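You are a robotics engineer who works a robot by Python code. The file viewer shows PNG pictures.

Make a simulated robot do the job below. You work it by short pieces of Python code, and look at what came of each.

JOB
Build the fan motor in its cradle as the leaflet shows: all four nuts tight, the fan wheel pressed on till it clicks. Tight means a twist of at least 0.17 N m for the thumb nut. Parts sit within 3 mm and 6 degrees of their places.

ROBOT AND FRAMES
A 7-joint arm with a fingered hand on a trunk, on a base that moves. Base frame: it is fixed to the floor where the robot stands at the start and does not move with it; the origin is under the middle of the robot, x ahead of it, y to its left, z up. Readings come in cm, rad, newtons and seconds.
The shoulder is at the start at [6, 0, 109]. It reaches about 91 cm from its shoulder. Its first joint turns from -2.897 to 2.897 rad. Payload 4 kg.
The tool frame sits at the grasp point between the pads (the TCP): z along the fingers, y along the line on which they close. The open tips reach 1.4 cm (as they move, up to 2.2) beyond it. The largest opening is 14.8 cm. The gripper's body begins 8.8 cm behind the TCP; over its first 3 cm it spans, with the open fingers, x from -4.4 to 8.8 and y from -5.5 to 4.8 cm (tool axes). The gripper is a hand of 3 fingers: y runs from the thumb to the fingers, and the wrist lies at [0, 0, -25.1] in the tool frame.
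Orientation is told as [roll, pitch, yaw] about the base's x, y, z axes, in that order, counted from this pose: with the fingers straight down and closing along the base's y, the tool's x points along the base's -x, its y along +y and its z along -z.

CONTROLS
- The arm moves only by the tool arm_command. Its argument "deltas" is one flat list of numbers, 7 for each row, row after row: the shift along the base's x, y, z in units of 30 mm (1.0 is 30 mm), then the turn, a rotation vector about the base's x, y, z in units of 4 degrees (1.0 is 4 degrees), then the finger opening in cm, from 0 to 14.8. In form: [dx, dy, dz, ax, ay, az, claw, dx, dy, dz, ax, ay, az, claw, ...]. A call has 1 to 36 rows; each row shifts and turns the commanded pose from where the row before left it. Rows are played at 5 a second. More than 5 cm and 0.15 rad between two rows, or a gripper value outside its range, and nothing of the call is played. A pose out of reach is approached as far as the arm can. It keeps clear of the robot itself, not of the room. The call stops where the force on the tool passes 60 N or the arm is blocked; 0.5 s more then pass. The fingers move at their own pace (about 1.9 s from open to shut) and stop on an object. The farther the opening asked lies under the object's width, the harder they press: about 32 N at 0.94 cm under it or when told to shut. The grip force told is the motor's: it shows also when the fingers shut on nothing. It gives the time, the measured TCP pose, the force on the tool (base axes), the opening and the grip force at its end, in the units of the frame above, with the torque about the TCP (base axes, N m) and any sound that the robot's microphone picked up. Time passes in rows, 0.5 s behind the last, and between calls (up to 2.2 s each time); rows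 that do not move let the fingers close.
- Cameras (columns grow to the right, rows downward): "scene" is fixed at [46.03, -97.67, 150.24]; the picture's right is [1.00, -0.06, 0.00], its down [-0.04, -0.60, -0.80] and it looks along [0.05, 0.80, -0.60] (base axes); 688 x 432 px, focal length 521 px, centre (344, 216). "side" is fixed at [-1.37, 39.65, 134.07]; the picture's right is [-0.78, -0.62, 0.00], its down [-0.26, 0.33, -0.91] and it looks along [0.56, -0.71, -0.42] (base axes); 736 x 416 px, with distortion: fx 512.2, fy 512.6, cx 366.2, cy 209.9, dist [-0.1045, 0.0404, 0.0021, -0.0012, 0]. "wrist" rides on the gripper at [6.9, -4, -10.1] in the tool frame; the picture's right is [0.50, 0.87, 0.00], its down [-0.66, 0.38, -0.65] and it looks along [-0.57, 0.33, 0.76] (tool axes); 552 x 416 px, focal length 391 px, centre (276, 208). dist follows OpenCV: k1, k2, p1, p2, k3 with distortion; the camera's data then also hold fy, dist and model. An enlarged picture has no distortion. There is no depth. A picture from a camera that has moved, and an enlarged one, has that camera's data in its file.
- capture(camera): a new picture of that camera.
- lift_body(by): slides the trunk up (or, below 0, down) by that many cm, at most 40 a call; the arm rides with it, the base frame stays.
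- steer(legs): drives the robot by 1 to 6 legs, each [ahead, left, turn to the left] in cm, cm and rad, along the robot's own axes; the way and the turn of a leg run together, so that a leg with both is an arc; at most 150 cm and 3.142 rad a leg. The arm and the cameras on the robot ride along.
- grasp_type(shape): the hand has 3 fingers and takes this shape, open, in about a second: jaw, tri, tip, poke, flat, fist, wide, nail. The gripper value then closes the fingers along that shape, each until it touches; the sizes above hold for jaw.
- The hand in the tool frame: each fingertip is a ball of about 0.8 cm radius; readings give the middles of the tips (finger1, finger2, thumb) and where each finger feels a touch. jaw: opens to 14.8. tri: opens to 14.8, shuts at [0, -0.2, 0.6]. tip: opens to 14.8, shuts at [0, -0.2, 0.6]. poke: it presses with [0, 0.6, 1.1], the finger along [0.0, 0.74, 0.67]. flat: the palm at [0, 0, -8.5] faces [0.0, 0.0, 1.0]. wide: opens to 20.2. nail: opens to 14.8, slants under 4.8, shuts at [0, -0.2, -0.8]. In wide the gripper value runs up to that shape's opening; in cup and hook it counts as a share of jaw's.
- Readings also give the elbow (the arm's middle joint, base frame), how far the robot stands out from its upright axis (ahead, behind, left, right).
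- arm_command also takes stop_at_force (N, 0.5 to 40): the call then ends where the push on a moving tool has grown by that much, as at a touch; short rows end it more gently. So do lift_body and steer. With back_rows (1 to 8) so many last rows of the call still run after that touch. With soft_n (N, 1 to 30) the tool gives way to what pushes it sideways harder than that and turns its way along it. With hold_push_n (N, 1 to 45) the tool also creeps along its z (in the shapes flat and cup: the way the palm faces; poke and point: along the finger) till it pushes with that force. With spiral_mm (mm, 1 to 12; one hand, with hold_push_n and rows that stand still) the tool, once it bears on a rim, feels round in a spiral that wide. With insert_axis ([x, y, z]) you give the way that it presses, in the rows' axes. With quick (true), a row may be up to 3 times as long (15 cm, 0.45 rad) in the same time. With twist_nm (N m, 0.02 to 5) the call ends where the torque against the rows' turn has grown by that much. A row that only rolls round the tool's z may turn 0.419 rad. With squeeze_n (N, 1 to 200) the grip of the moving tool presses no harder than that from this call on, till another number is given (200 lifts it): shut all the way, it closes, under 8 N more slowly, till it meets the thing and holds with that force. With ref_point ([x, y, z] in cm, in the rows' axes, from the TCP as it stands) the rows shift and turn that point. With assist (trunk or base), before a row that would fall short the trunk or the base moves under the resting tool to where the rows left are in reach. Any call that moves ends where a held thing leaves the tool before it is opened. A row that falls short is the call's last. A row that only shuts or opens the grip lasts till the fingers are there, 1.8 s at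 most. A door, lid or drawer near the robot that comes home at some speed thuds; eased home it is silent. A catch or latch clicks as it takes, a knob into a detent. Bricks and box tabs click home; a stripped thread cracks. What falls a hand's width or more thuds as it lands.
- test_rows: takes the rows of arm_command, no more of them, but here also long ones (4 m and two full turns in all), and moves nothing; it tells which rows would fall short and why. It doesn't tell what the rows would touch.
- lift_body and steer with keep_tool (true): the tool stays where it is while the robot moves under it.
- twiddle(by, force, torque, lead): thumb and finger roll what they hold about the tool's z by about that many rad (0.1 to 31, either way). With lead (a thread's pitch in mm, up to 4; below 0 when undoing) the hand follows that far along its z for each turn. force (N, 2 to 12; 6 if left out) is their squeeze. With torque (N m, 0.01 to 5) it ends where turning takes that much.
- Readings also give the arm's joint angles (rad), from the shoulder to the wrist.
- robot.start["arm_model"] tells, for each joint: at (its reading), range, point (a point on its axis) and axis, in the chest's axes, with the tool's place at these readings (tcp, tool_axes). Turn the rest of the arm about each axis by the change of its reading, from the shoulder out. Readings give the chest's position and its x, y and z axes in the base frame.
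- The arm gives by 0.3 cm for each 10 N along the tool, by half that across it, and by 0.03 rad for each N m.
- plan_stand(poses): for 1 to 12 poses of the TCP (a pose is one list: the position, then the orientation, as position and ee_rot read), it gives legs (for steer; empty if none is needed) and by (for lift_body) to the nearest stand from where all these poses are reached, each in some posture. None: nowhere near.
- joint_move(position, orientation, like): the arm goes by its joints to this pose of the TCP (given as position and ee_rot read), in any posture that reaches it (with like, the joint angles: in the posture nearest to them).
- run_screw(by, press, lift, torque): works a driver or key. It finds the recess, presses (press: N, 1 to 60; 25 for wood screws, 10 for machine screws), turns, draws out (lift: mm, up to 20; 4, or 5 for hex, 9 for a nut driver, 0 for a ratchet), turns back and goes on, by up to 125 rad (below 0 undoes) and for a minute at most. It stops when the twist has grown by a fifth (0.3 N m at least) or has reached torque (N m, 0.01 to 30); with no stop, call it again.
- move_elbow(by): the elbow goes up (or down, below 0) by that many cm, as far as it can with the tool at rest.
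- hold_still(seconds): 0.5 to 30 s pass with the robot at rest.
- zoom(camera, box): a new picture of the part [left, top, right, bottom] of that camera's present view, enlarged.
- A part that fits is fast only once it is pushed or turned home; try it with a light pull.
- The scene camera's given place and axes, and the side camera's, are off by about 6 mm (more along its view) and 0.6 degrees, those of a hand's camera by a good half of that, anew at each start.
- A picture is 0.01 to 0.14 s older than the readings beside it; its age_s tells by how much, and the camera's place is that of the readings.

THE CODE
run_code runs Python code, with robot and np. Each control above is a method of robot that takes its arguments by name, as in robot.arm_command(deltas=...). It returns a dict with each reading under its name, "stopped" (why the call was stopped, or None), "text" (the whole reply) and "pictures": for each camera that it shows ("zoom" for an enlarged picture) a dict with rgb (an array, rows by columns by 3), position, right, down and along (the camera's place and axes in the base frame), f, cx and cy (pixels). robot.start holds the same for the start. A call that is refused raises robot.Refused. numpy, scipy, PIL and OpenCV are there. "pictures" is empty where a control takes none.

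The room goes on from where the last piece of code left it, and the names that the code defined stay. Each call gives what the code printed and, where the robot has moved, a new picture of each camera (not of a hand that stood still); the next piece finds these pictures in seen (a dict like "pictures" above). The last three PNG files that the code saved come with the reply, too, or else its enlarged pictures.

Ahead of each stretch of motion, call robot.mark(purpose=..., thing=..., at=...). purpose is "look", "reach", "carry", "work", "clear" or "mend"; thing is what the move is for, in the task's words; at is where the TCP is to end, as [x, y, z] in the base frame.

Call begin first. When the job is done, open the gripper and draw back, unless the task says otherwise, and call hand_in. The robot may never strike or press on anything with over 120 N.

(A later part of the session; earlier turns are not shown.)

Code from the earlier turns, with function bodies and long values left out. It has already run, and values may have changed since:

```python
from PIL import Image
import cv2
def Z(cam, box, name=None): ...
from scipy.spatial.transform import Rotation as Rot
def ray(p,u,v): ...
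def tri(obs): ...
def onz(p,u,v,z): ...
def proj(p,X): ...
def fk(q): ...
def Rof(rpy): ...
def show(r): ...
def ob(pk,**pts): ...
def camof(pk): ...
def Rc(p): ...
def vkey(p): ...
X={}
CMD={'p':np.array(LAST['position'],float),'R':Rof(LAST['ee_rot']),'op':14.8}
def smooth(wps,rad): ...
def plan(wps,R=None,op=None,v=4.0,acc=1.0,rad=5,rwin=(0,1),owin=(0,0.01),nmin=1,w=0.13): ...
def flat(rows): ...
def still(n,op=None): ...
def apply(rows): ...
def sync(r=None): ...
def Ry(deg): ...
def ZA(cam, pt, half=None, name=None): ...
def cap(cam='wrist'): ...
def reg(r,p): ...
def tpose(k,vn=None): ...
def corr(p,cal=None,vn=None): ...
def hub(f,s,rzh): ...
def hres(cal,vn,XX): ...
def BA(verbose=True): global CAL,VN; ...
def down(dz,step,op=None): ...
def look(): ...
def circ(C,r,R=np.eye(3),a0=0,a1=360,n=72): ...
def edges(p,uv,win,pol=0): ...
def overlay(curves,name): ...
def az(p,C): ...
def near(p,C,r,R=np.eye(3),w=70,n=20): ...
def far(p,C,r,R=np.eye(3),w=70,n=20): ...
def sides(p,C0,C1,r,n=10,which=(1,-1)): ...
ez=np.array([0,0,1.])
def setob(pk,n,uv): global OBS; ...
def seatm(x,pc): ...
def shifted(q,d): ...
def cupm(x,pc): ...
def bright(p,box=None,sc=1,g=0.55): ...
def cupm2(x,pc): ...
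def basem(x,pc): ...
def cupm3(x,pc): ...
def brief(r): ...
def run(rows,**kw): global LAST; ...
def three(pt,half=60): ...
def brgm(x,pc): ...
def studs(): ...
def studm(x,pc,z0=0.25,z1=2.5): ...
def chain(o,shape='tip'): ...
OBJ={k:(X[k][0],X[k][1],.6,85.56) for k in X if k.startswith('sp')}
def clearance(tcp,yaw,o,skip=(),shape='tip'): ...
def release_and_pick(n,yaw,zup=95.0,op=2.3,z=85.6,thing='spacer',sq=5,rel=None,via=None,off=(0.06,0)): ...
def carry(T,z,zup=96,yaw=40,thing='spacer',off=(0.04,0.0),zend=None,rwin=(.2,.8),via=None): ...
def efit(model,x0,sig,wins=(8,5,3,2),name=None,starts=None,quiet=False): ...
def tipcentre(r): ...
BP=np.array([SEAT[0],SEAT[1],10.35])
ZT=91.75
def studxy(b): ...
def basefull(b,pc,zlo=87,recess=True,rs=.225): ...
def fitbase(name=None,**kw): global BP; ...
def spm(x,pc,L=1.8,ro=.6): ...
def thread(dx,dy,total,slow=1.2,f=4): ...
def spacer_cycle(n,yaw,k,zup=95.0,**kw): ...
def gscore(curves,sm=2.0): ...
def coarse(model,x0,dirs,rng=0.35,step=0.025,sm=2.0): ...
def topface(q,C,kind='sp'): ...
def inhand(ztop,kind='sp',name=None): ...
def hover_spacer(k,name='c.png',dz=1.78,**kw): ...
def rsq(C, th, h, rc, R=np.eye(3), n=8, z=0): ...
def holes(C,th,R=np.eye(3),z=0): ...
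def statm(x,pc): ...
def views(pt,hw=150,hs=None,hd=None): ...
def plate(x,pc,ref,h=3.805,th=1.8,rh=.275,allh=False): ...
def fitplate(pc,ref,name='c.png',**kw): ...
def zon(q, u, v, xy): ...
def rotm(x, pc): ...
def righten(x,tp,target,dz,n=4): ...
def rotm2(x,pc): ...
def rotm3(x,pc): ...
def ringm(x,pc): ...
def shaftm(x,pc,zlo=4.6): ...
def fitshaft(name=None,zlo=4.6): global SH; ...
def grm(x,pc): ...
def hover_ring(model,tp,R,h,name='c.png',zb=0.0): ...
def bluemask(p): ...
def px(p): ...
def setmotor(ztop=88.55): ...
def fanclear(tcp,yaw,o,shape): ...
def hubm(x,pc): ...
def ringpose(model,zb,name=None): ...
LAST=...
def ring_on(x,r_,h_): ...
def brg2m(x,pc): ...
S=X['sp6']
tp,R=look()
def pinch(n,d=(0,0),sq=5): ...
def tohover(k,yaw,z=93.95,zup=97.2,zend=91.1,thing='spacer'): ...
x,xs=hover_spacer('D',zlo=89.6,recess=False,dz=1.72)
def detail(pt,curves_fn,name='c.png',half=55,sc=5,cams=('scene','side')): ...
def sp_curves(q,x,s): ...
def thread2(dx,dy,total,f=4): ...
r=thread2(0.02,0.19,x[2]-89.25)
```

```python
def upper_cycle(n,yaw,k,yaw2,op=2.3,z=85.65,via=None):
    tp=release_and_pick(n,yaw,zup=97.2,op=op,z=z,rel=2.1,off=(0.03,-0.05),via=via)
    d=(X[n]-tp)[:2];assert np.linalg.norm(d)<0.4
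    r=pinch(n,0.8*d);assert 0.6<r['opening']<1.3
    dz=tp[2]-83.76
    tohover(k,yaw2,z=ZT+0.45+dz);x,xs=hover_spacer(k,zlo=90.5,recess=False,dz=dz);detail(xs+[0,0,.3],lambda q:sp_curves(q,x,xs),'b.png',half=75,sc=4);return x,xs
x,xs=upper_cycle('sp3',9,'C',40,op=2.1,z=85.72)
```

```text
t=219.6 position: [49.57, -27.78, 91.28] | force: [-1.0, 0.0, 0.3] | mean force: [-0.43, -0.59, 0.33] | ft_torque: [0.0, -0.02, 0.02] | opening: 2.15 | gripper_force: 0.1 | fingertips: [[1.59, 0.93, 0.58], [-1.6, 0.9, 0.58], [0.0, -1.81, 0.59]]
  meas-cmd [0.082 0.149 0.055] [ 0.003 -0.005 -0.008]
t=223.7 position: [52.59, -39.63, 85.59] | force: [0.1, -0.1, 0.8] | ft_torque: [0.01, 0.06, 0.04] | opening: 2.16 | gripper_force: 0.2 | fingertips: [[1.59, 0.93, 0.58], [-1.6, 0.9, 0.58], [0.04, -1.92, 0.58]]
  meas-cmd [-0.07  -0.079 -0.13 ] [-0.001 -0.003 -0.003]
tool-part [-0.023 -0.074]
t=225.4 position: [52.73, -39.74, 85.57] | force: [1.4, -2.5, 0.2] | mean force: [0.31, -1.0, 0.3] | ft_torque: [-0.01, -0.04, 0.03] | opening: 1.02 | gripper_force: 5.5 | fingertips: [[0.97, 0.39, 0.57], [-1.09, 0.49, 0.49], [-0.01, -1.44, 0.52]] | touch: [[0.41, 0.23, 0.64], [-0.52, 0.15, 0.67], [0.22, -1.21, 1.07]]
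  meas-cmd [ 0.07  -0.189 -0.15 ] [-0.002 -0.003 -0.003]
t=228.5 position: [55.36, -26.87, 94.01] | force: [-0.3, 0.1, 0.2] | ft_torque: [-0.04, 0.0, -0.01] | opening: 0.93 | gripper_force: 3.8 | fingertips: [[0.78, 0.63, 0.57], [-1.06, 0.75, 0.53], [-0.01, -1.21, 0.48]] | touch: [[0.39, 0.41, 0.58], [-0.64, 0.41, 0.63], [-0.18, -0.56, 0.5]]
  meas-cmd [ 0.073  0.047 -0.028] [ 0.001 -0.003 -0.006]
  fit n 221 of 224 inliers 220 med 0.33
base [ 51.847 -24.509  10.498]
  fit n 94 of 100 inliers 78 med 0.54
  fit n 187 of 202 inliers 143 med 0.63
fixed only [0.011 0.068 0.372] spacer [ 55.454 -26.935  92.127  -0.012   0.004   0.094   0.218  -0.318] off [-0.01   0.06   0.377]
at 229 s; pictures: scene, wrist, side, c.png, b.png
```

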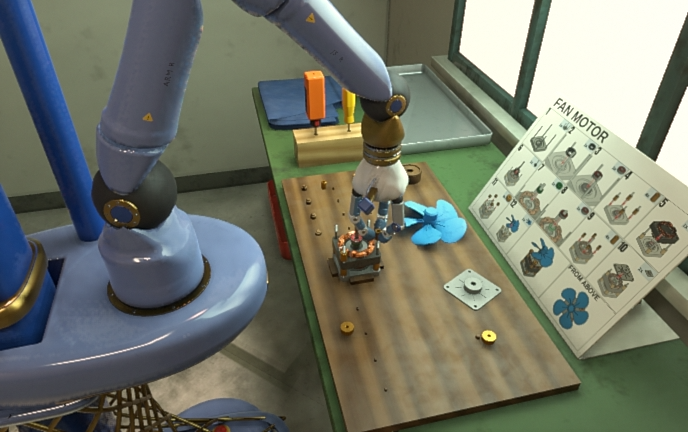

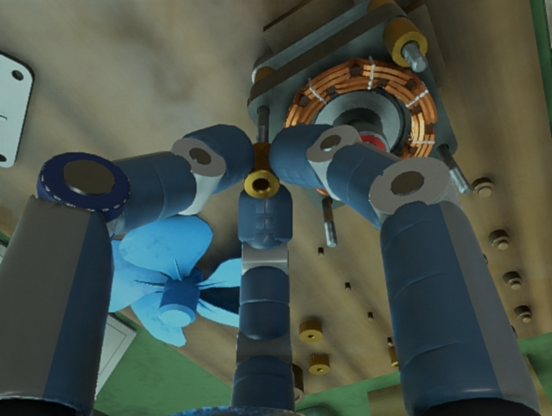

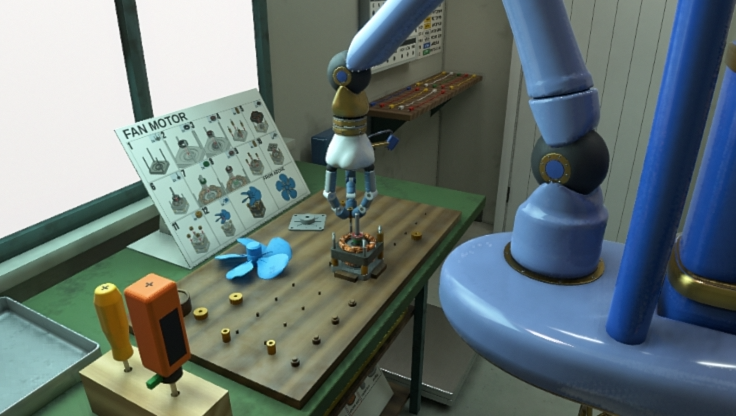

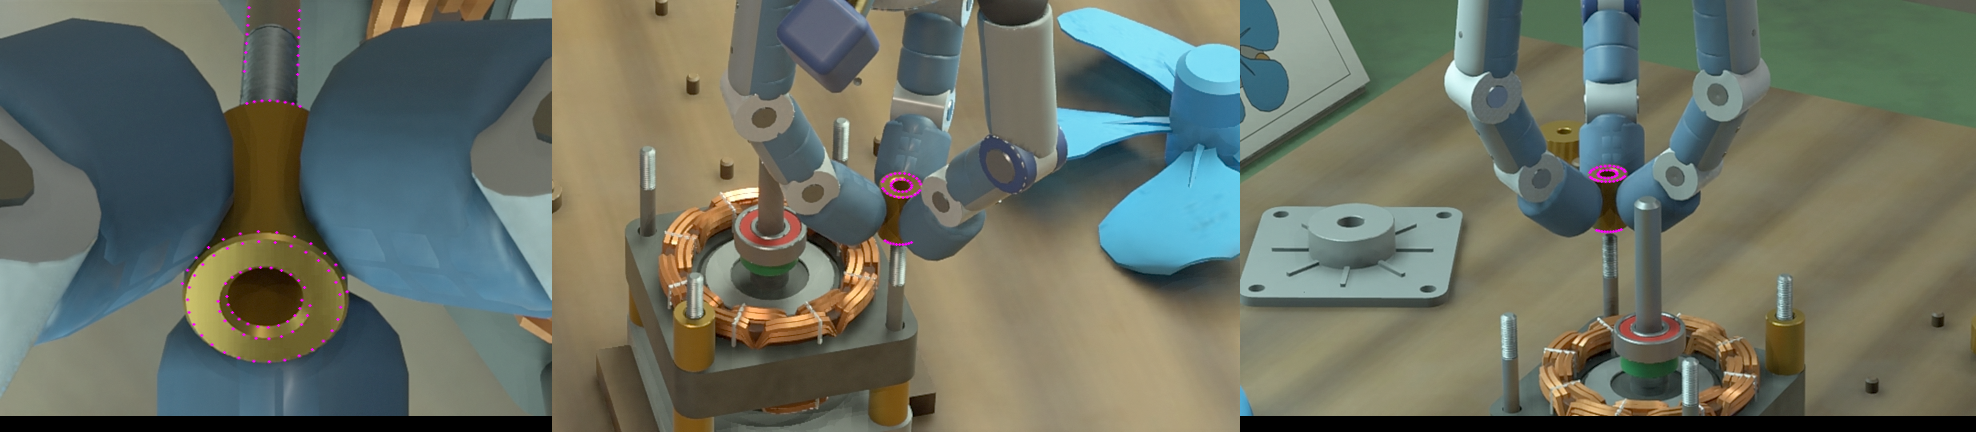

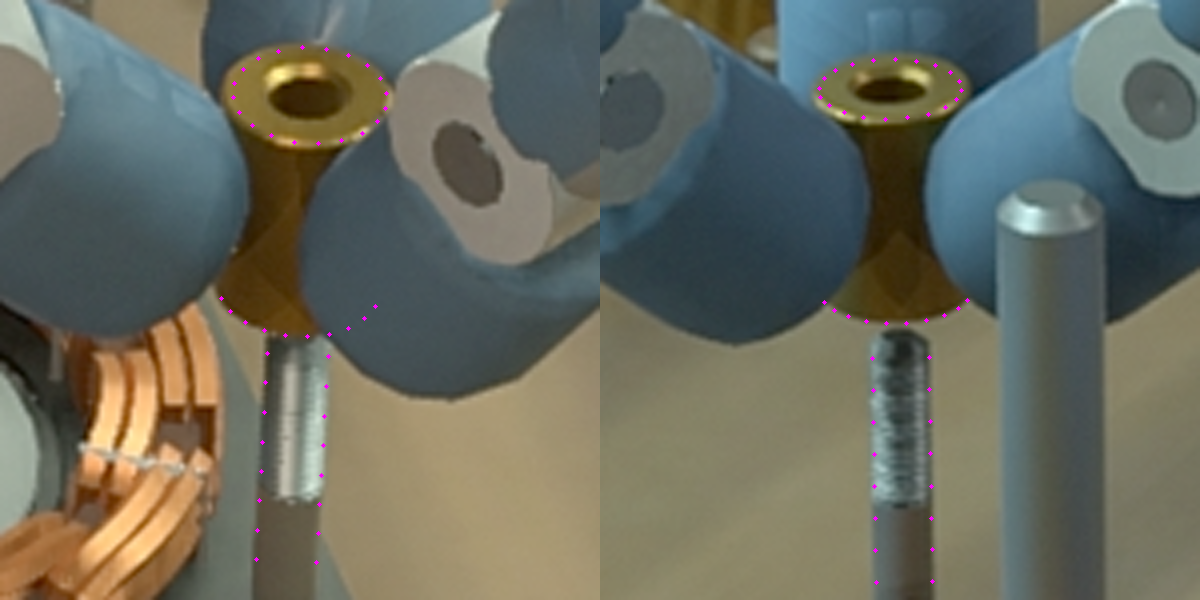

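```python
r=thread2(0.0,-0.06,x[2]-89.25)
if not r['stopped']: x,xs=upper_cycle('sp2',46,'B',40)
```

```text
t=231.3 position: [55.36, -26.94, 91.11] | force: [0.0, -1.0, 0.3] | ft_torque: [0.02, 0.01, 0.01] | opening: 0.97 | gripper_force: 3.3 | fingertips: [[0.78, 0.63, 0.57], [-1.06, 0.75, 0.53], [-0.01, -1.21, 0.48]] | touch: [[0.41, 0.36, 0.62], [-0.5, 0.41, 0.76], [-0.12, -0.59, 0.5]]
  meas-cmd [ 0.073  0.037 -0.051] [ 0.001 -0.003 -0.006]
t=232.5 position: [55.36, -26.92, 91.13] | force: [-0.5, 0.4, -0.4] | mean force: [-0.13, -0.48, -0.1] | ft_torque: [0.0, -0.01, 0.0] | opening: 2.0 | gripper_force: 0.0 | fingertips: [[1.59, 0.9, 0.6], [-1.43, 0.92, 0.68], [0.0, -1.85, 0.56]]
  meas-cmd [ 0.073  0.057 -0.031] [ 0.002 -0.004 -0.006]
t=236.5 position: [53.93, 4.47, 85.52] | force: [0.7, 0.0, 0.3] | ft_torque: [0.0, 0.0, -0.01] | opening: 2.19 | gripper_force: 0.0 | fingertips: [[1.7, 0.93, 0.6], [-1.58, 0.91, 0.59], [0.01, -1.9, 0.62]]
  meas-cmd [ 0.063 -0.049 -0.13 ] [ 0.003  0.001 -0.004]
tool-part [ 0.088 -0.127]
t=238.0 position: [53.79, 4.59, 85.66] | force: [-0.3, -0.5, 0.2] | mean force: [0.04, 0.32, 0.65] | ft_torque: [-0.03, 0.01, 0.01] | opening: 0.94 | gripper_force: 5.1 | fingertips: [[0.99, 0.59, 0.64], [-1.01, 0.49, 0.5], [0.02, -1.19, 0.58]] | touch: [[0.49, 0.35, 0.55], [-0.46, 0.26, 0.58], [0.09, -0.67, 0.68]]
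  meas-cmd [-0.006 -0.031  0.01 ] [ 0.004  0.    -0.004]
t=241.7 position: [54.08, -20.79, 93.89] | force: [0.5, -0.8, 0.8] | ft_torque: [-0.01, 0.0, 0.0] | opening: 0.99 | gripper_force: 5.1 | fingertips: [[1.11, 0.44, 0.58], [-1.01, 0.49, 0.5], [0.0, -1.27, 0.54]] | touch: [[0.59, 0.21, 0.54], [-0.4, 0.26, 0.52], [0.08, -0.8, 0.51]]
  meas-cmd [-0.246  0.072 -0.038] [ 0.003 -0.002 -0.003]
  fit n 211 of 224 inliers 202 med 0.39
base [ 51.846 -24.501  10.567]
  fit n 93 of 100 inliers 76 med 0.46
  fit n 175 of 202 inliers 140 med 0.5
fixed only [-0.083 -0.002  0.309] spacer [ 54.243 -20.85   92.064   0.016  -0.011   0.189   0.176  -0.28 ] off [-0.084  0.032  0.314]
at 242 s; pictures: scene, wrist, side, c.png, b.png
```

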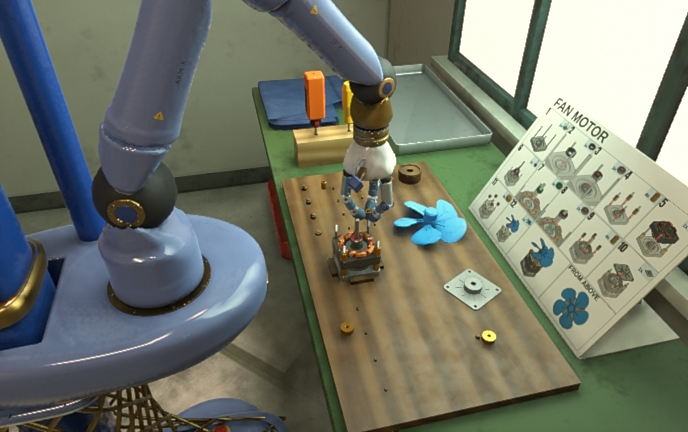

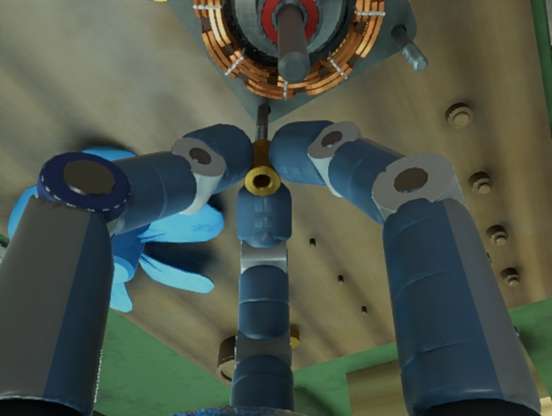

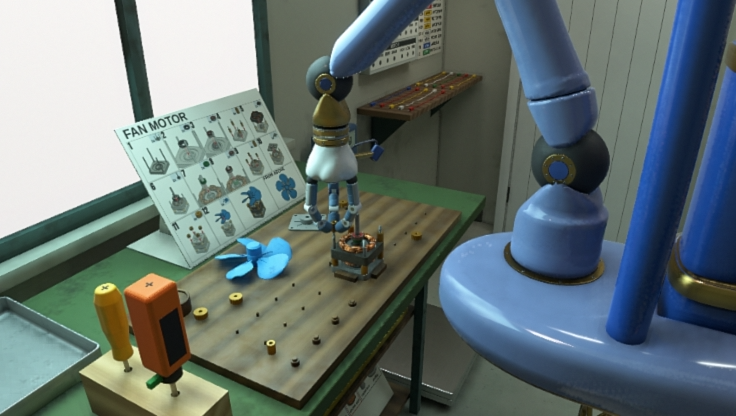

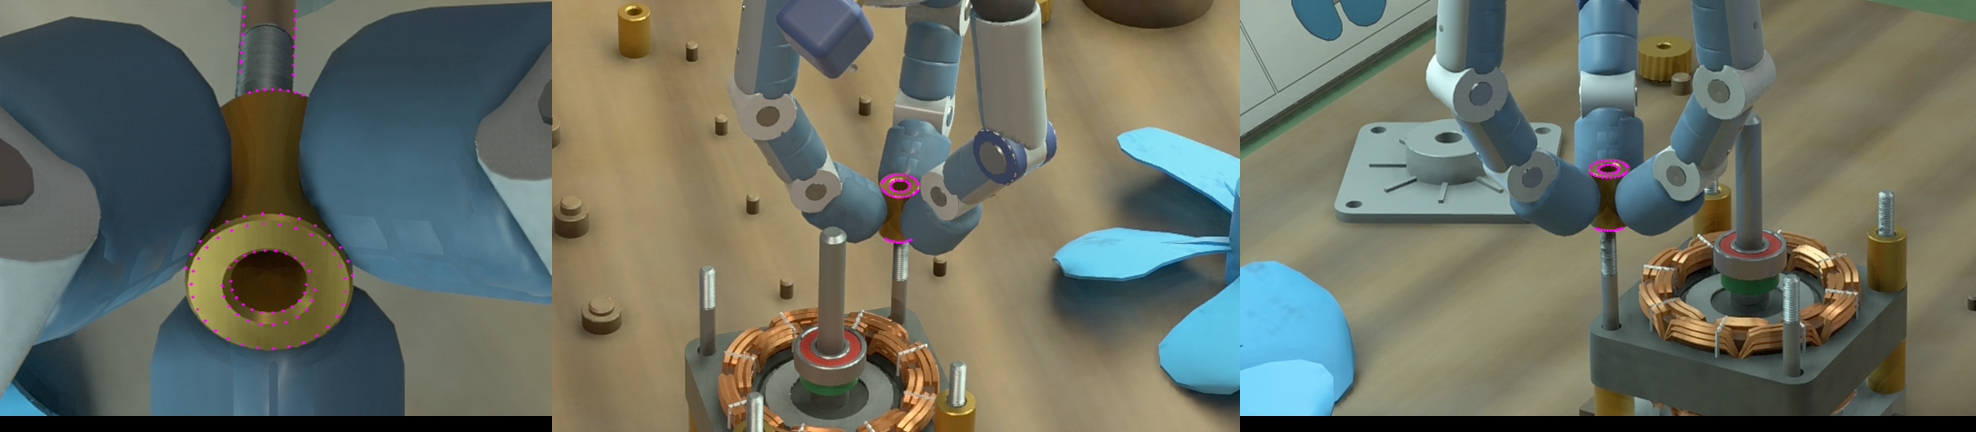

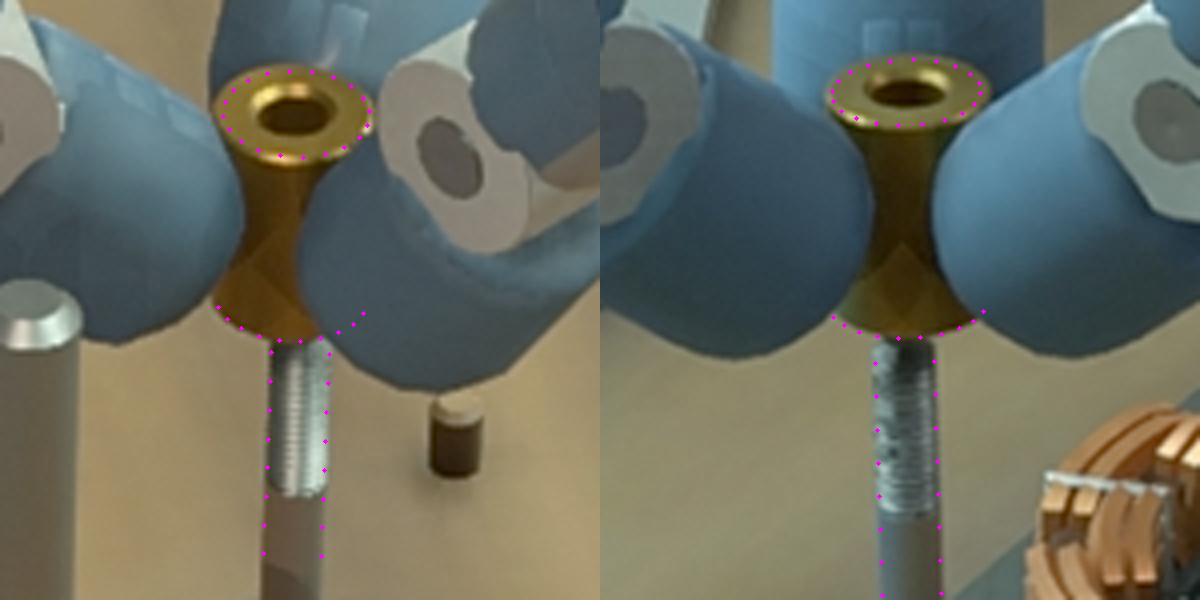

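```python
r=thread2(0.08,-0.03,x[2]-89.25)
if not r['stopped']: x,xs=upper_cycle('sp1',16,'A',16)
```

```text
t=244.4 position: [54.38, -20.8, 91.16] | force: [-0.9, 2.6, 0.8] | ft_torque: [0.03, 0.0, 0.01] | opening: 1.08 | gripper_force: 5.4 | fingertips: [[0.97, 0.55, 0.53], [-1.01, 0.58, 0.52], [-0.04, -1.27, 0.5]] | touch: [[0.52, 0.29, 0.52], [-0.56, 0.44, 0.45], [0.15, -0.55, 0.51]]
  meas-cmd [-0.026  0.092  0.046] [ 0.002 -0.001 -0.003]
t=245.7 position: [54.38, -20.85, 91.16] | force: [-0.5, 0.1, 0.0] | mean force: [-0.17, 0.85, 0.21] | ft_torque: [0.0, -0.04, -0.04] | opening: 2.14 | gripper_force: 0.0 | fingertips: [[1.54, 0.95, 0.61], [-1.44, 0.87, 0.55], [0.0, -1.86, 0.52]]
  meas-cmd [-0.026  0.042  0.046] [ 0.002 -0.001 -0.003]
t=249.3 position: [46.6, 2.04, 85.52] | force: [-0.3, -0.5, 0.0] | ft_torque: [-0.02, 0.01, -0.01] | opening: 2.46 | gripper_force: 0.0 | fingertips: [[1.51, 0.98, 0.56], [-1.72, 0.99, 0.64], [0.01, -2.04, 0.43]]
  meas-cmd [ 0.17  -0.003 -0.13 ] [ 0.001 -0.006 -0.006]
tool-part [ 0.186 -0.047]
t=251.1 position: [46.42, 1.95, 85.48] | force: [-0.4, -0.9, -0.3] | mean force: [0.3, 0.02, 0.05] | ft_torque: [-0.02, -0.03, -0.02] | opening: 0.92 | gripper_force: 5.2 | fingertips: [[1.13, 0.57, 0.6], [-1.02, 0.54, 0.59], [0.01, -1.21, 0.46]] | touch: [[0.53, 0.33, 0.58], [-0.37, 0.44, 0.58], [0.15, -0.63, 0.47]]
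  meas-cmd [ 0.14  -0.131 -0.17 ] [-0.001 -0.004 -0.005]
t=254.8 position: [48.19, -21.88, 93.88] | force: [0.6, -0.3, -0.1] | ft_torque: [-0.01, 0.03, -0.03] | opening: 0.83 | gripper_force: 5.2 | fingertips: [[1.13, 0.57, 0.6], [-0.86, 0.61, 0.62], [0.01, -1.21, 0.46]] | touch: [[0.62, 0.34, 0.62], [-0.41, 0.2, 0.55], [0.19, -0.64, 0.58]]
  meas-cmd [-0.085  0.126 -0.048] [-0.001 -0.004 -0.005]
  fit n 192 of 224 inliers 175 med 0.34
base [ 51.848 -24.519  10.549]
  fit n 78 of 100 inliers 65 med 0.59
  fit n 163 of 202 inliers 114 med 0.73
fixed only [0.043 0.004 0.355] spacer [ 48.285 -22.052  92.088  -0.032  -0.002   0.417   0.243  -0.487] off [ 0.056 -0.016  0.338]
at 255 s; pictures: scene, wrist, side, c.png, b.png
```

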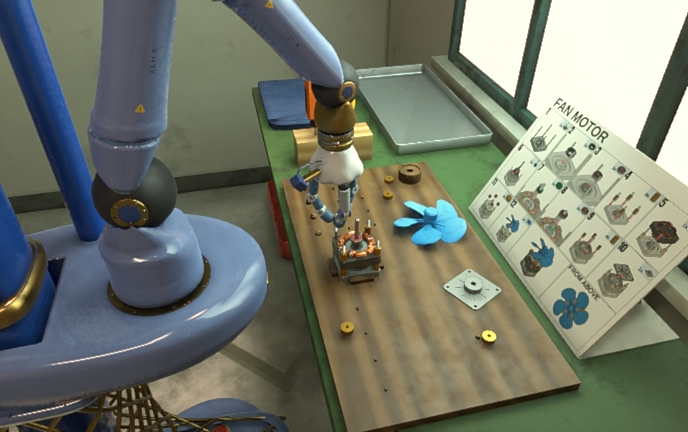

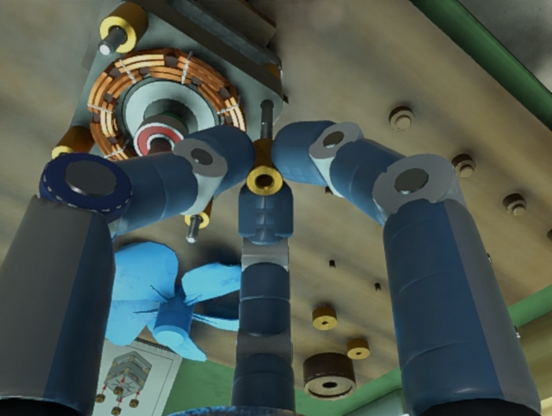

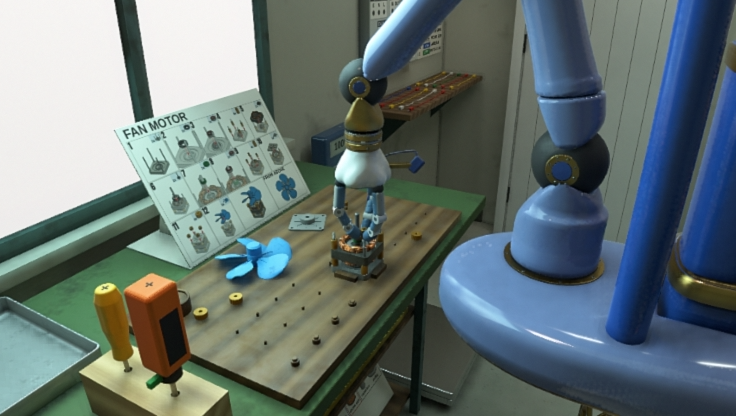

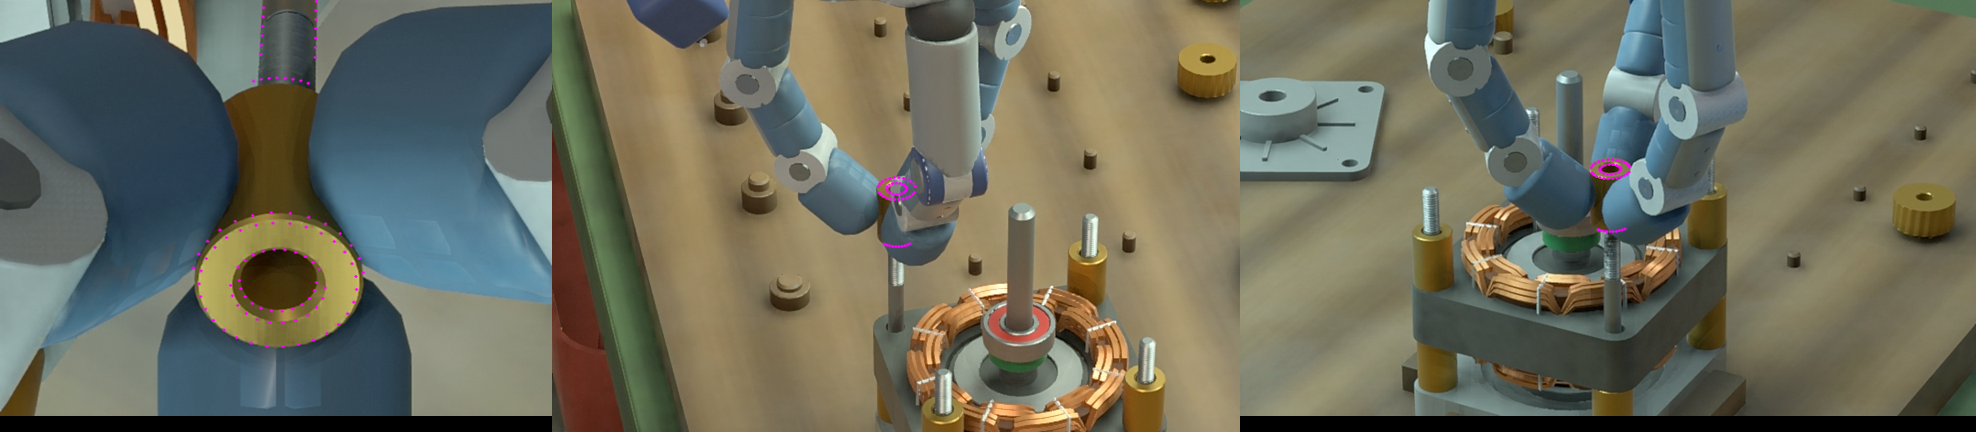

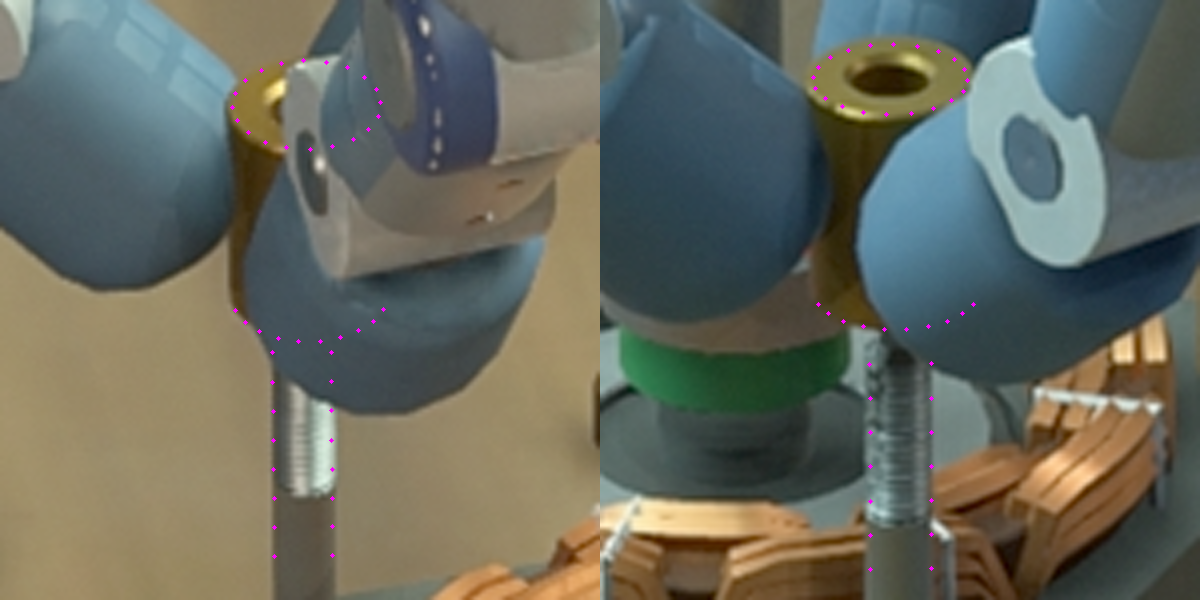

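```python
r=thread2(-0.05,0.0,x[2]-89.25)
lc=np.array([X['lh%d'%i] for i in(1,2,3,4)]);LC=lc.mean(0);d=lc[0]-lc[1];lth=np.degrees(np.arctan2(d[1],d[0]));print(LC,lth)
pl=[corr(ZA(c,LC,None)) for c in('scene','side')]
for q in pl:q['_c']={}
def lidm(x,pc,ref,rb=1.75,hb=1.2,rc=.5,wrist=True,bot=True):
    Rr=Rot.from_rotvec([x[4],x[5],0]).as_matrix();n=Rr[:,2];C=np.array(x[:3]);o=[]
    for i,q0 in enumerate(pc):
        q=shifted(q0,x[6:9]) if(i==0 and wrist) else q0;a=np.radians(az(q0,ref[:3]))
        for k,(s,sb) in enumerate(zip(rsq(C,x[3],3.8,.7,Rr,n=12),rsq(C,x[3],3.8,.7,Rr,n=12,z=-.4))):
            o+=[(q,s)]
            if np.cos(np.radians(ref[3])+k*np.pi/2-a)>0.3: o+=[(q,sb)]
        o+=[(q,circ(hh,.275,Rr,n=14)) for hh in holes(C,x[3],Rr)]+[(q,circ(C+hb*n,rc,Rr,n=20)),near(q,C+hb*n,rb,Rr,40,10),near(q,C,rb,Rr,40,10)]
    return o
ref=np.r_[LC,lth]
xl=efit(lambda x:lidm(np.r_[x[:4],0,0,0,0,0],pl,ref,*x[4:7],wrist=False),np.r_[ref,1.75,1.2,.5],[.2]*3+[2,.3,.2,.1],wins=(8,5,3,2),name='c.png');print(xl)
```

```text
t=257.5 position: [48.26, -21.95, 91.04] | force: [-0.5, 0.2, 1.1] | ft_torque: [0.01, 0.01, -0.01] | opening: 0.93 | gripper_force: 4.9 | fingertips: [[0.97, 0.54, 0.49], [-1.04, 0.48, 0.58], [0.01, -1.21, 0.46]] | touch: [[0.49, 0.3, 0.48], [-0.4, 0.28, 0.62], [0.06, -0.66, 0.56]]
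  meas-cmd [ 0.035  0.056 -0.05 ] [ 0.002 -0.006 -0.004]
[ 72.254 -32.01   84.163] 37.33888608171419
  fit n 320 of 324 inliers 318 med 0.25
[ 72.263 -32.03   84.14   37.481   1.577   1.18    0.491]
at 258 s; pictures: scene, wrist, side, c.png
```

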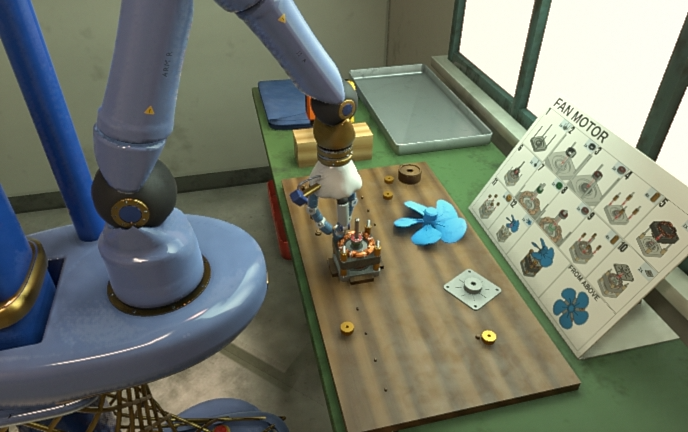

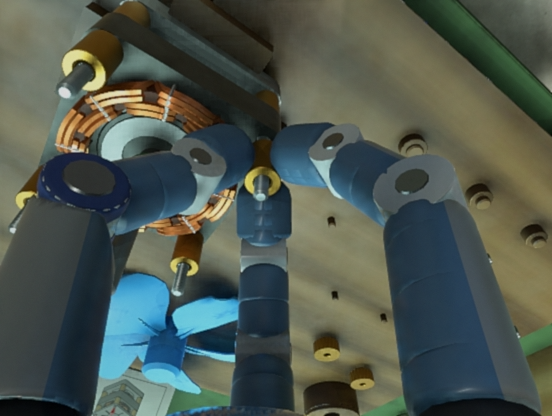

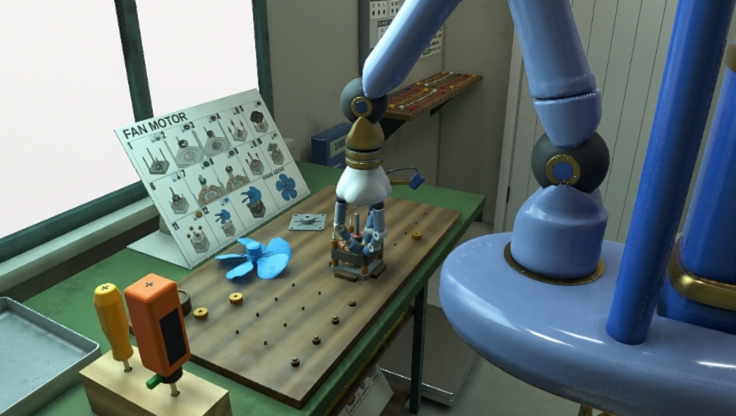

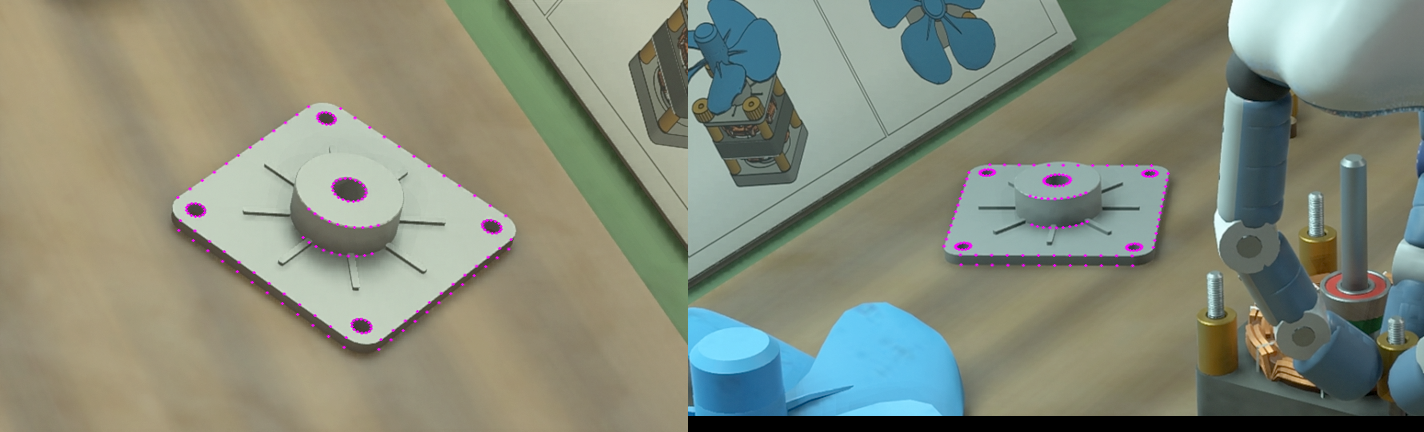

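```python
X['lidc']=xl[:3].copy()
p0=CMD['p'].copy();S=X['lidc']
robot.mark(purpose='clear',thing='spacer',at=[p0[0],p0[1],98])
r=run([[0,0,0,0,0,0,2.1]])
robot.mark(purpose='reach',thing='lid',at=[S[0],S[1],85.6])
r=run(plan([[p0[0],p0[1],99],[S[0],S[1],97],[S[0],S[1],86.1]],R=Ry(37.5),op=4.4,v=3.3,acc=.7,rad=[1.8,6],rwin=(.3,.8),owin=(.25,.4)))
tp,R=look();d=(S-tp)[:2];print(d,tp)
r=run([[d[0]*.8/3,d[1]*.8/3,-0.15/3,0,0,0,4.4]]+down(.6,.12),stop_at_force=2)
r=run(still(3,0.0),squeeze_n=10)
tp,R=look();print(tp);fitbase('a.png',zlo=90.5,recess=False);fitshaft('b.png',zlo=3.8)
```

```text
t=258.7 position: [48.25, -21.93, 91.04] | force: [-0.9, 0.5, 0.1] | mean force: [0.02, -0.28, 0.67] | ft_torque: [-0.05, -0.01, 0.03] | opening: 2.16 | gripper_force: 0.0 | fingertips: [[1.47, 0.88, 0.54], [-1.62, 0.9, 0.59], [-0.05, -1.83, 0.45]]
  meas-cmd [ 0.025  0.076 -0.05 ] [ 0.002 -0.006 -0.004]
t=262.6 position: [72.18, -31.97, 85.97] | force: [-0.3, -0.2, 0.2] | ft_torque: [0.04, -0.02, 0.0] | opening: 4.52 | gripper_force: 0.1 | fingertips: [[2.57, 1.52, 0.49], [-2.6, 1.49, 0.62], [0.02, -2.97, 0.57]]
  meas-cmd [-0.083  0.06  -0.13 ] [ 0.004 -0.005 -0.003]
[ 0.089 -0.045] [ 72.174 -31.985  85.97 ]
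t=264.0 position: [72.31, -32.02, 85.71] | force: [-0.4, 0.3, 2.3] | ft_torque: [-0.01, 0.07, 0.01] | opening: 4.53 | gripper_force: 0.0 | fingertips: [[2.53, 1.44, 0.56], [-2.6, 1.49, 0.62], [0.02, -2.97, 0.57]] | touch: [[2.56, 1.33, 1.58], -, -] | stopped in row 4: the force on the tool changed by as much as was asked; the commanded pose now lies on the row's line, as far along as the tool got
  meas-cmd [-0.024  0.045  0.36 ] [ 0.004 -0.005 -0.004]
t=265.5 position: [72.23, -32.06, 85.7] | force: [-0.4, 0.8, 0.5] | mean force: [-0.42, 0.05, 1.69] | ft_torque: [0.0, -0.01, 0.0] | opening: 2.95 | gripper_force: 9.8 | fingertips: [[1.77, 1.03, 0.47], [-1.91, 1.07, 0.65], [-0.03, -2.13, 0.55]] | touch: [[1.41, 0.61, 0.57], [-1.35, 0.83, 0.74], [-0.1, -1.65, 0.48]]
  meas-cmd [-0.104  0.005 -0.01 ] [ 0.004 -0.005 -0.004]
[ 72.216 -32.006  85.672]
  fit n 219 of 224 inliers 205 med 0.36
base [ 51.838 -24.49   10.477]
  fit n 139 of 140 inliers 136 med 0.29
shaft [ 51.88  -24.547  94.933   0.015   0.006]
at 266 s; pictures: scene, wrist, side, a.png, b.png
```

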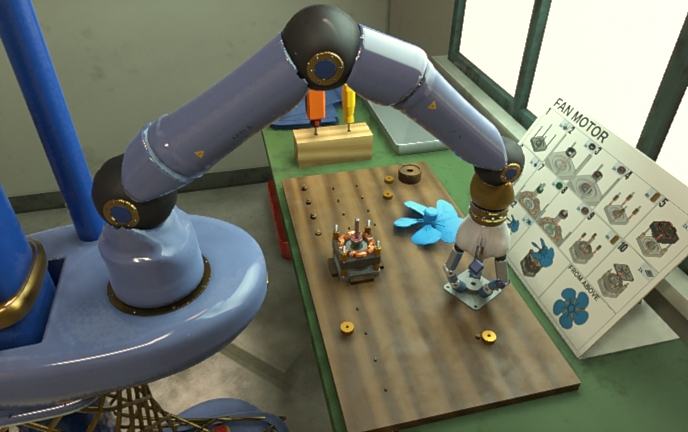

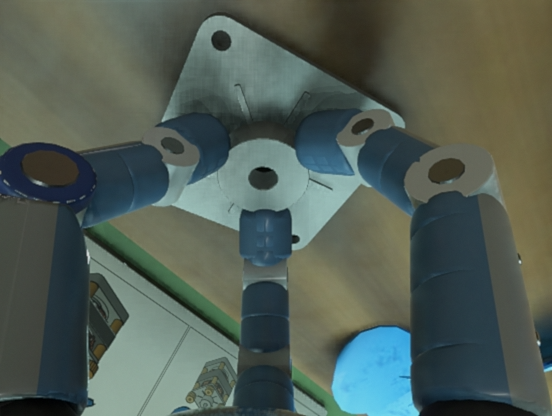

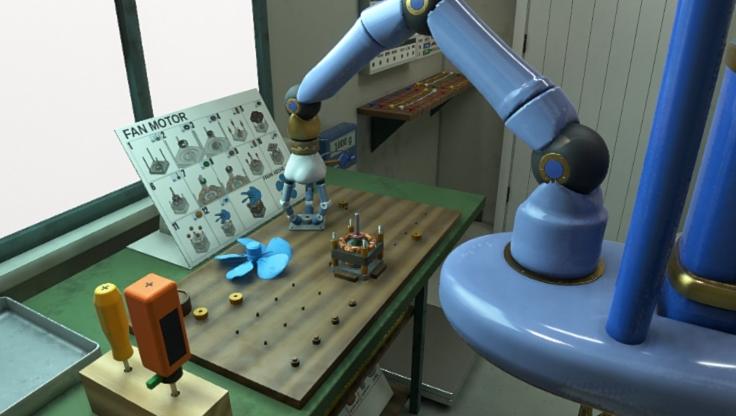

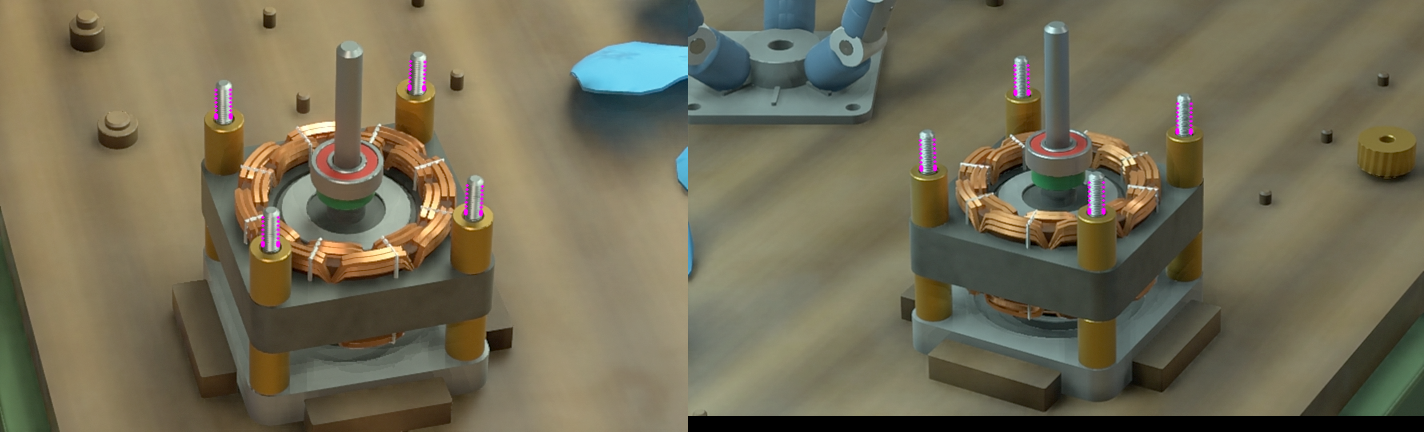

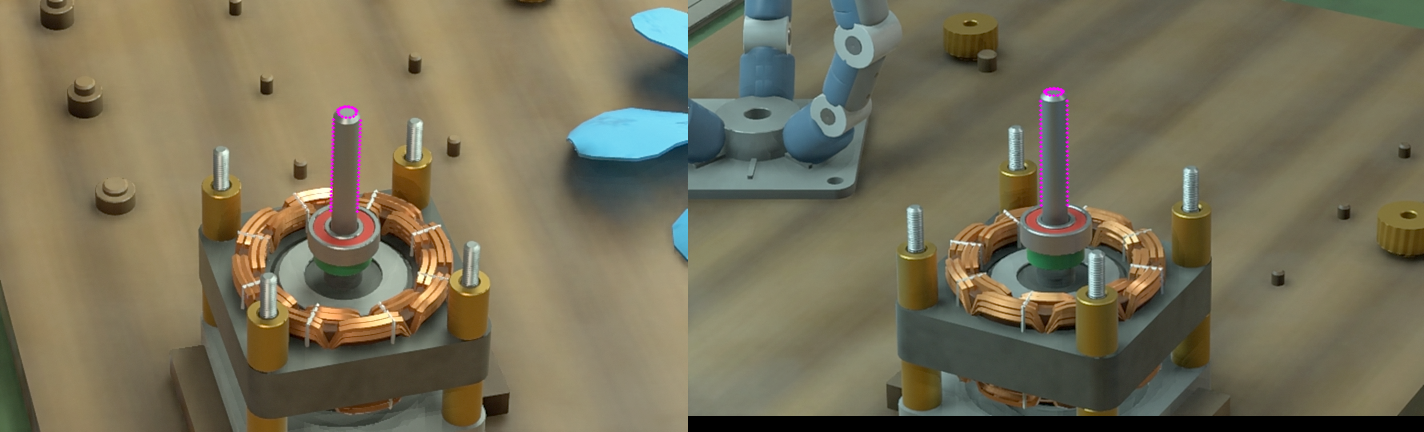

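```python
LK=dict(rb=1.577,hb=1.18,rc=.49)
def fitlid(ref,name='c.png',hw=200):
    ref=np.array(ref,float);pc=views(ref[:3],hw)
    return efit(lambda x:lidm(x,pc,ref,**LK),list(ref)+[0,0,0,0,0],[.3]*3+[3,.05,.05]+[.15]*3,wins=(12,8,5,3,2),name=name,starts=[[0,0,0]]+[[a,b,0] for a in(-.15,.15) for b in(-.15,.15)])
x=fitlid(xl[:4],None);tp,R=look();print(x)
dth=BP[2]-x[3];Rz=Rot.from_euler('z',dth,degrees=True).as_matrix();rel=Rz@(x[:3]-tp-0.5*x[6:9]*[1,1,0])
tg=np.array([BP[0],BP[1],95.8])-rel-[-0.04,0.06,-0.05];print(tg,dth)
robot.mark(purpose='carry',thing='lid',at=[BP[0],BP[1],92.3])
p0=CMD['p'].copy()
r=run(plan([[p0[0],p0[1],99],[tg[0],tg[1],99.6],tg],R=Rz@CMD['R'],v=2.5,acc=.45,rad=[6,1.6],rwin=(.15,.85)))
x=fitlid([BP[0],BP[1],95.8,BP[2]]);print(x,'off',x[:2]-BP[:2],x[3]-BP[2])
```

```text
fit n 400 of 492 inliers 381 med 0.25
[ 72.267 -32.059  84.138  37.829  -0.001   0.      0.066  -0.031  -0.007]
[ 51.879 -24.509  97.384] -27.352358349151714
t=269.8 position: [51.89, -24.58, 97.32] | force: [-0.1, -0.3, -1.5] | ft_torque: [0.01, 0.02, 0.03] | opening: 2.95 | gripper_force: 9.5 | fingertips: [[1.77, 1.03, 0.47], [-1.93, 1.02, 0.67], [-0.01, -2.22, 0.52]] | touch: [[1.33, 0.66, 0.5], [-1.42, 0.73, 0.56], [-0.11, -1.65, 0.5]]
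  meas-cmd [ 0.011 -0.071 -0.064] [-0.001 -0.004 -0.002]
  fit n 404 of 492 inliers 371 med 0.28
[ 51.989 -24.683  95.903  10.431  -0.007   0.004   0.089   0.002   0.083] off [ 0.151 -0.193] -0.04634710479982118
at 270 s; pictures: scene, wrist, side, c.png
```

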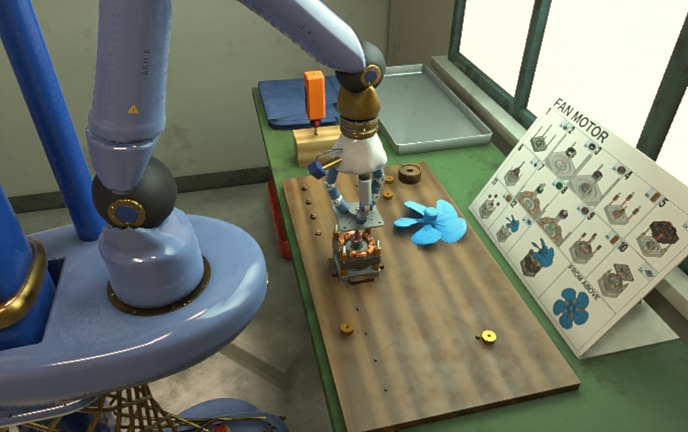

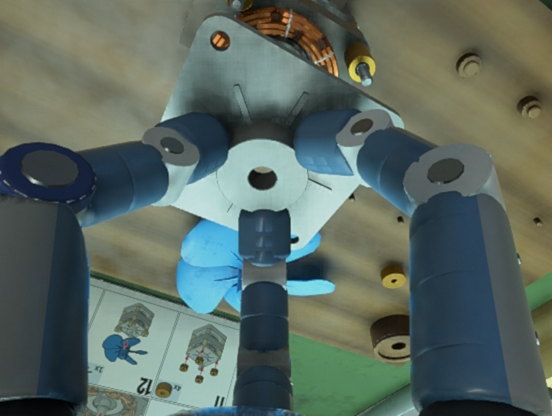

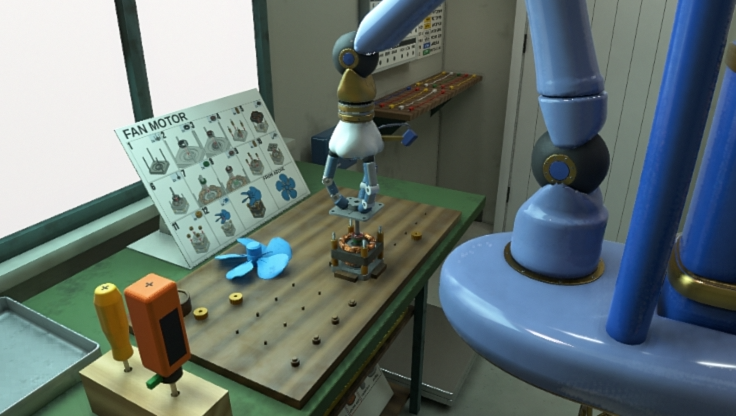

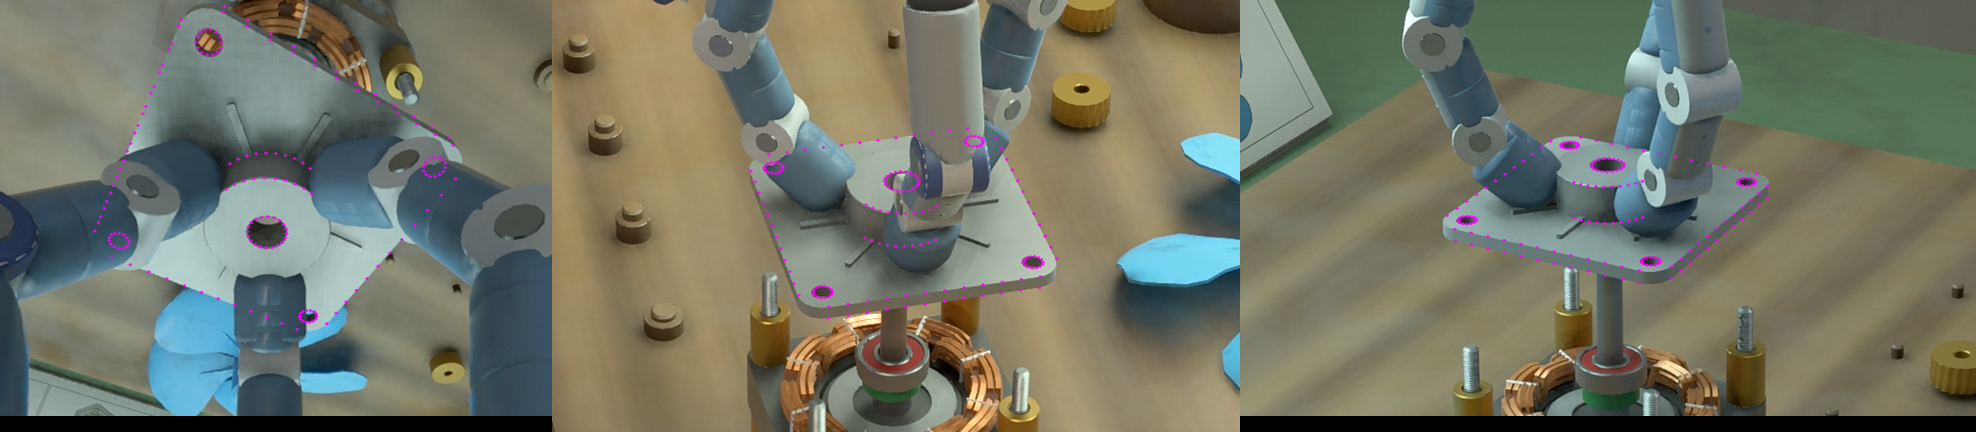

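```python
r=run([[-0.125/3,0.135/3,-0.1/3,0,0,0,0]]+down(.6,.3)+down(1.4,.2)+down(1.3,.33),stop_at_force=4)
tp,R=look();x=fitlid([BP[0],BP[1],tp[2]-1.47,BP[2]]);print(x,'off',x[:2]-BP[:2],x[3]-BP[2])
```

```text
t=273.1 position: [51.66, -24.42, 94.09] | force: [0.7, -0.5, -1.2] | ft_torque: [0.0, 0.0, 0.0] | opening: 2.95 | gripper_force: 10.4 | fingertips: [[1.77, 1.03, 0.47], [-1.93, 1.02, 0.67], [-0.01, -2.22, 0.52]] | touch: [[1.21, 0.67, 0.42], [-1.43, 0.74, 0.59], [-0.06, -1.57, 0.48]]
  meas-cmd [-0.094 -0.046  0.106] [-0.001 -0.004 -0.002]
  fit n 384 of 492 inliers 365 med 0.25
[ 51.832 -24.457  92.502  10.512  -0.006   0.004   0.123   0.004  -0.02 ] off [-0.006  0.033] 0.035353007311988094
at 273 s; pictures: scene, wrist, side, c.png
```

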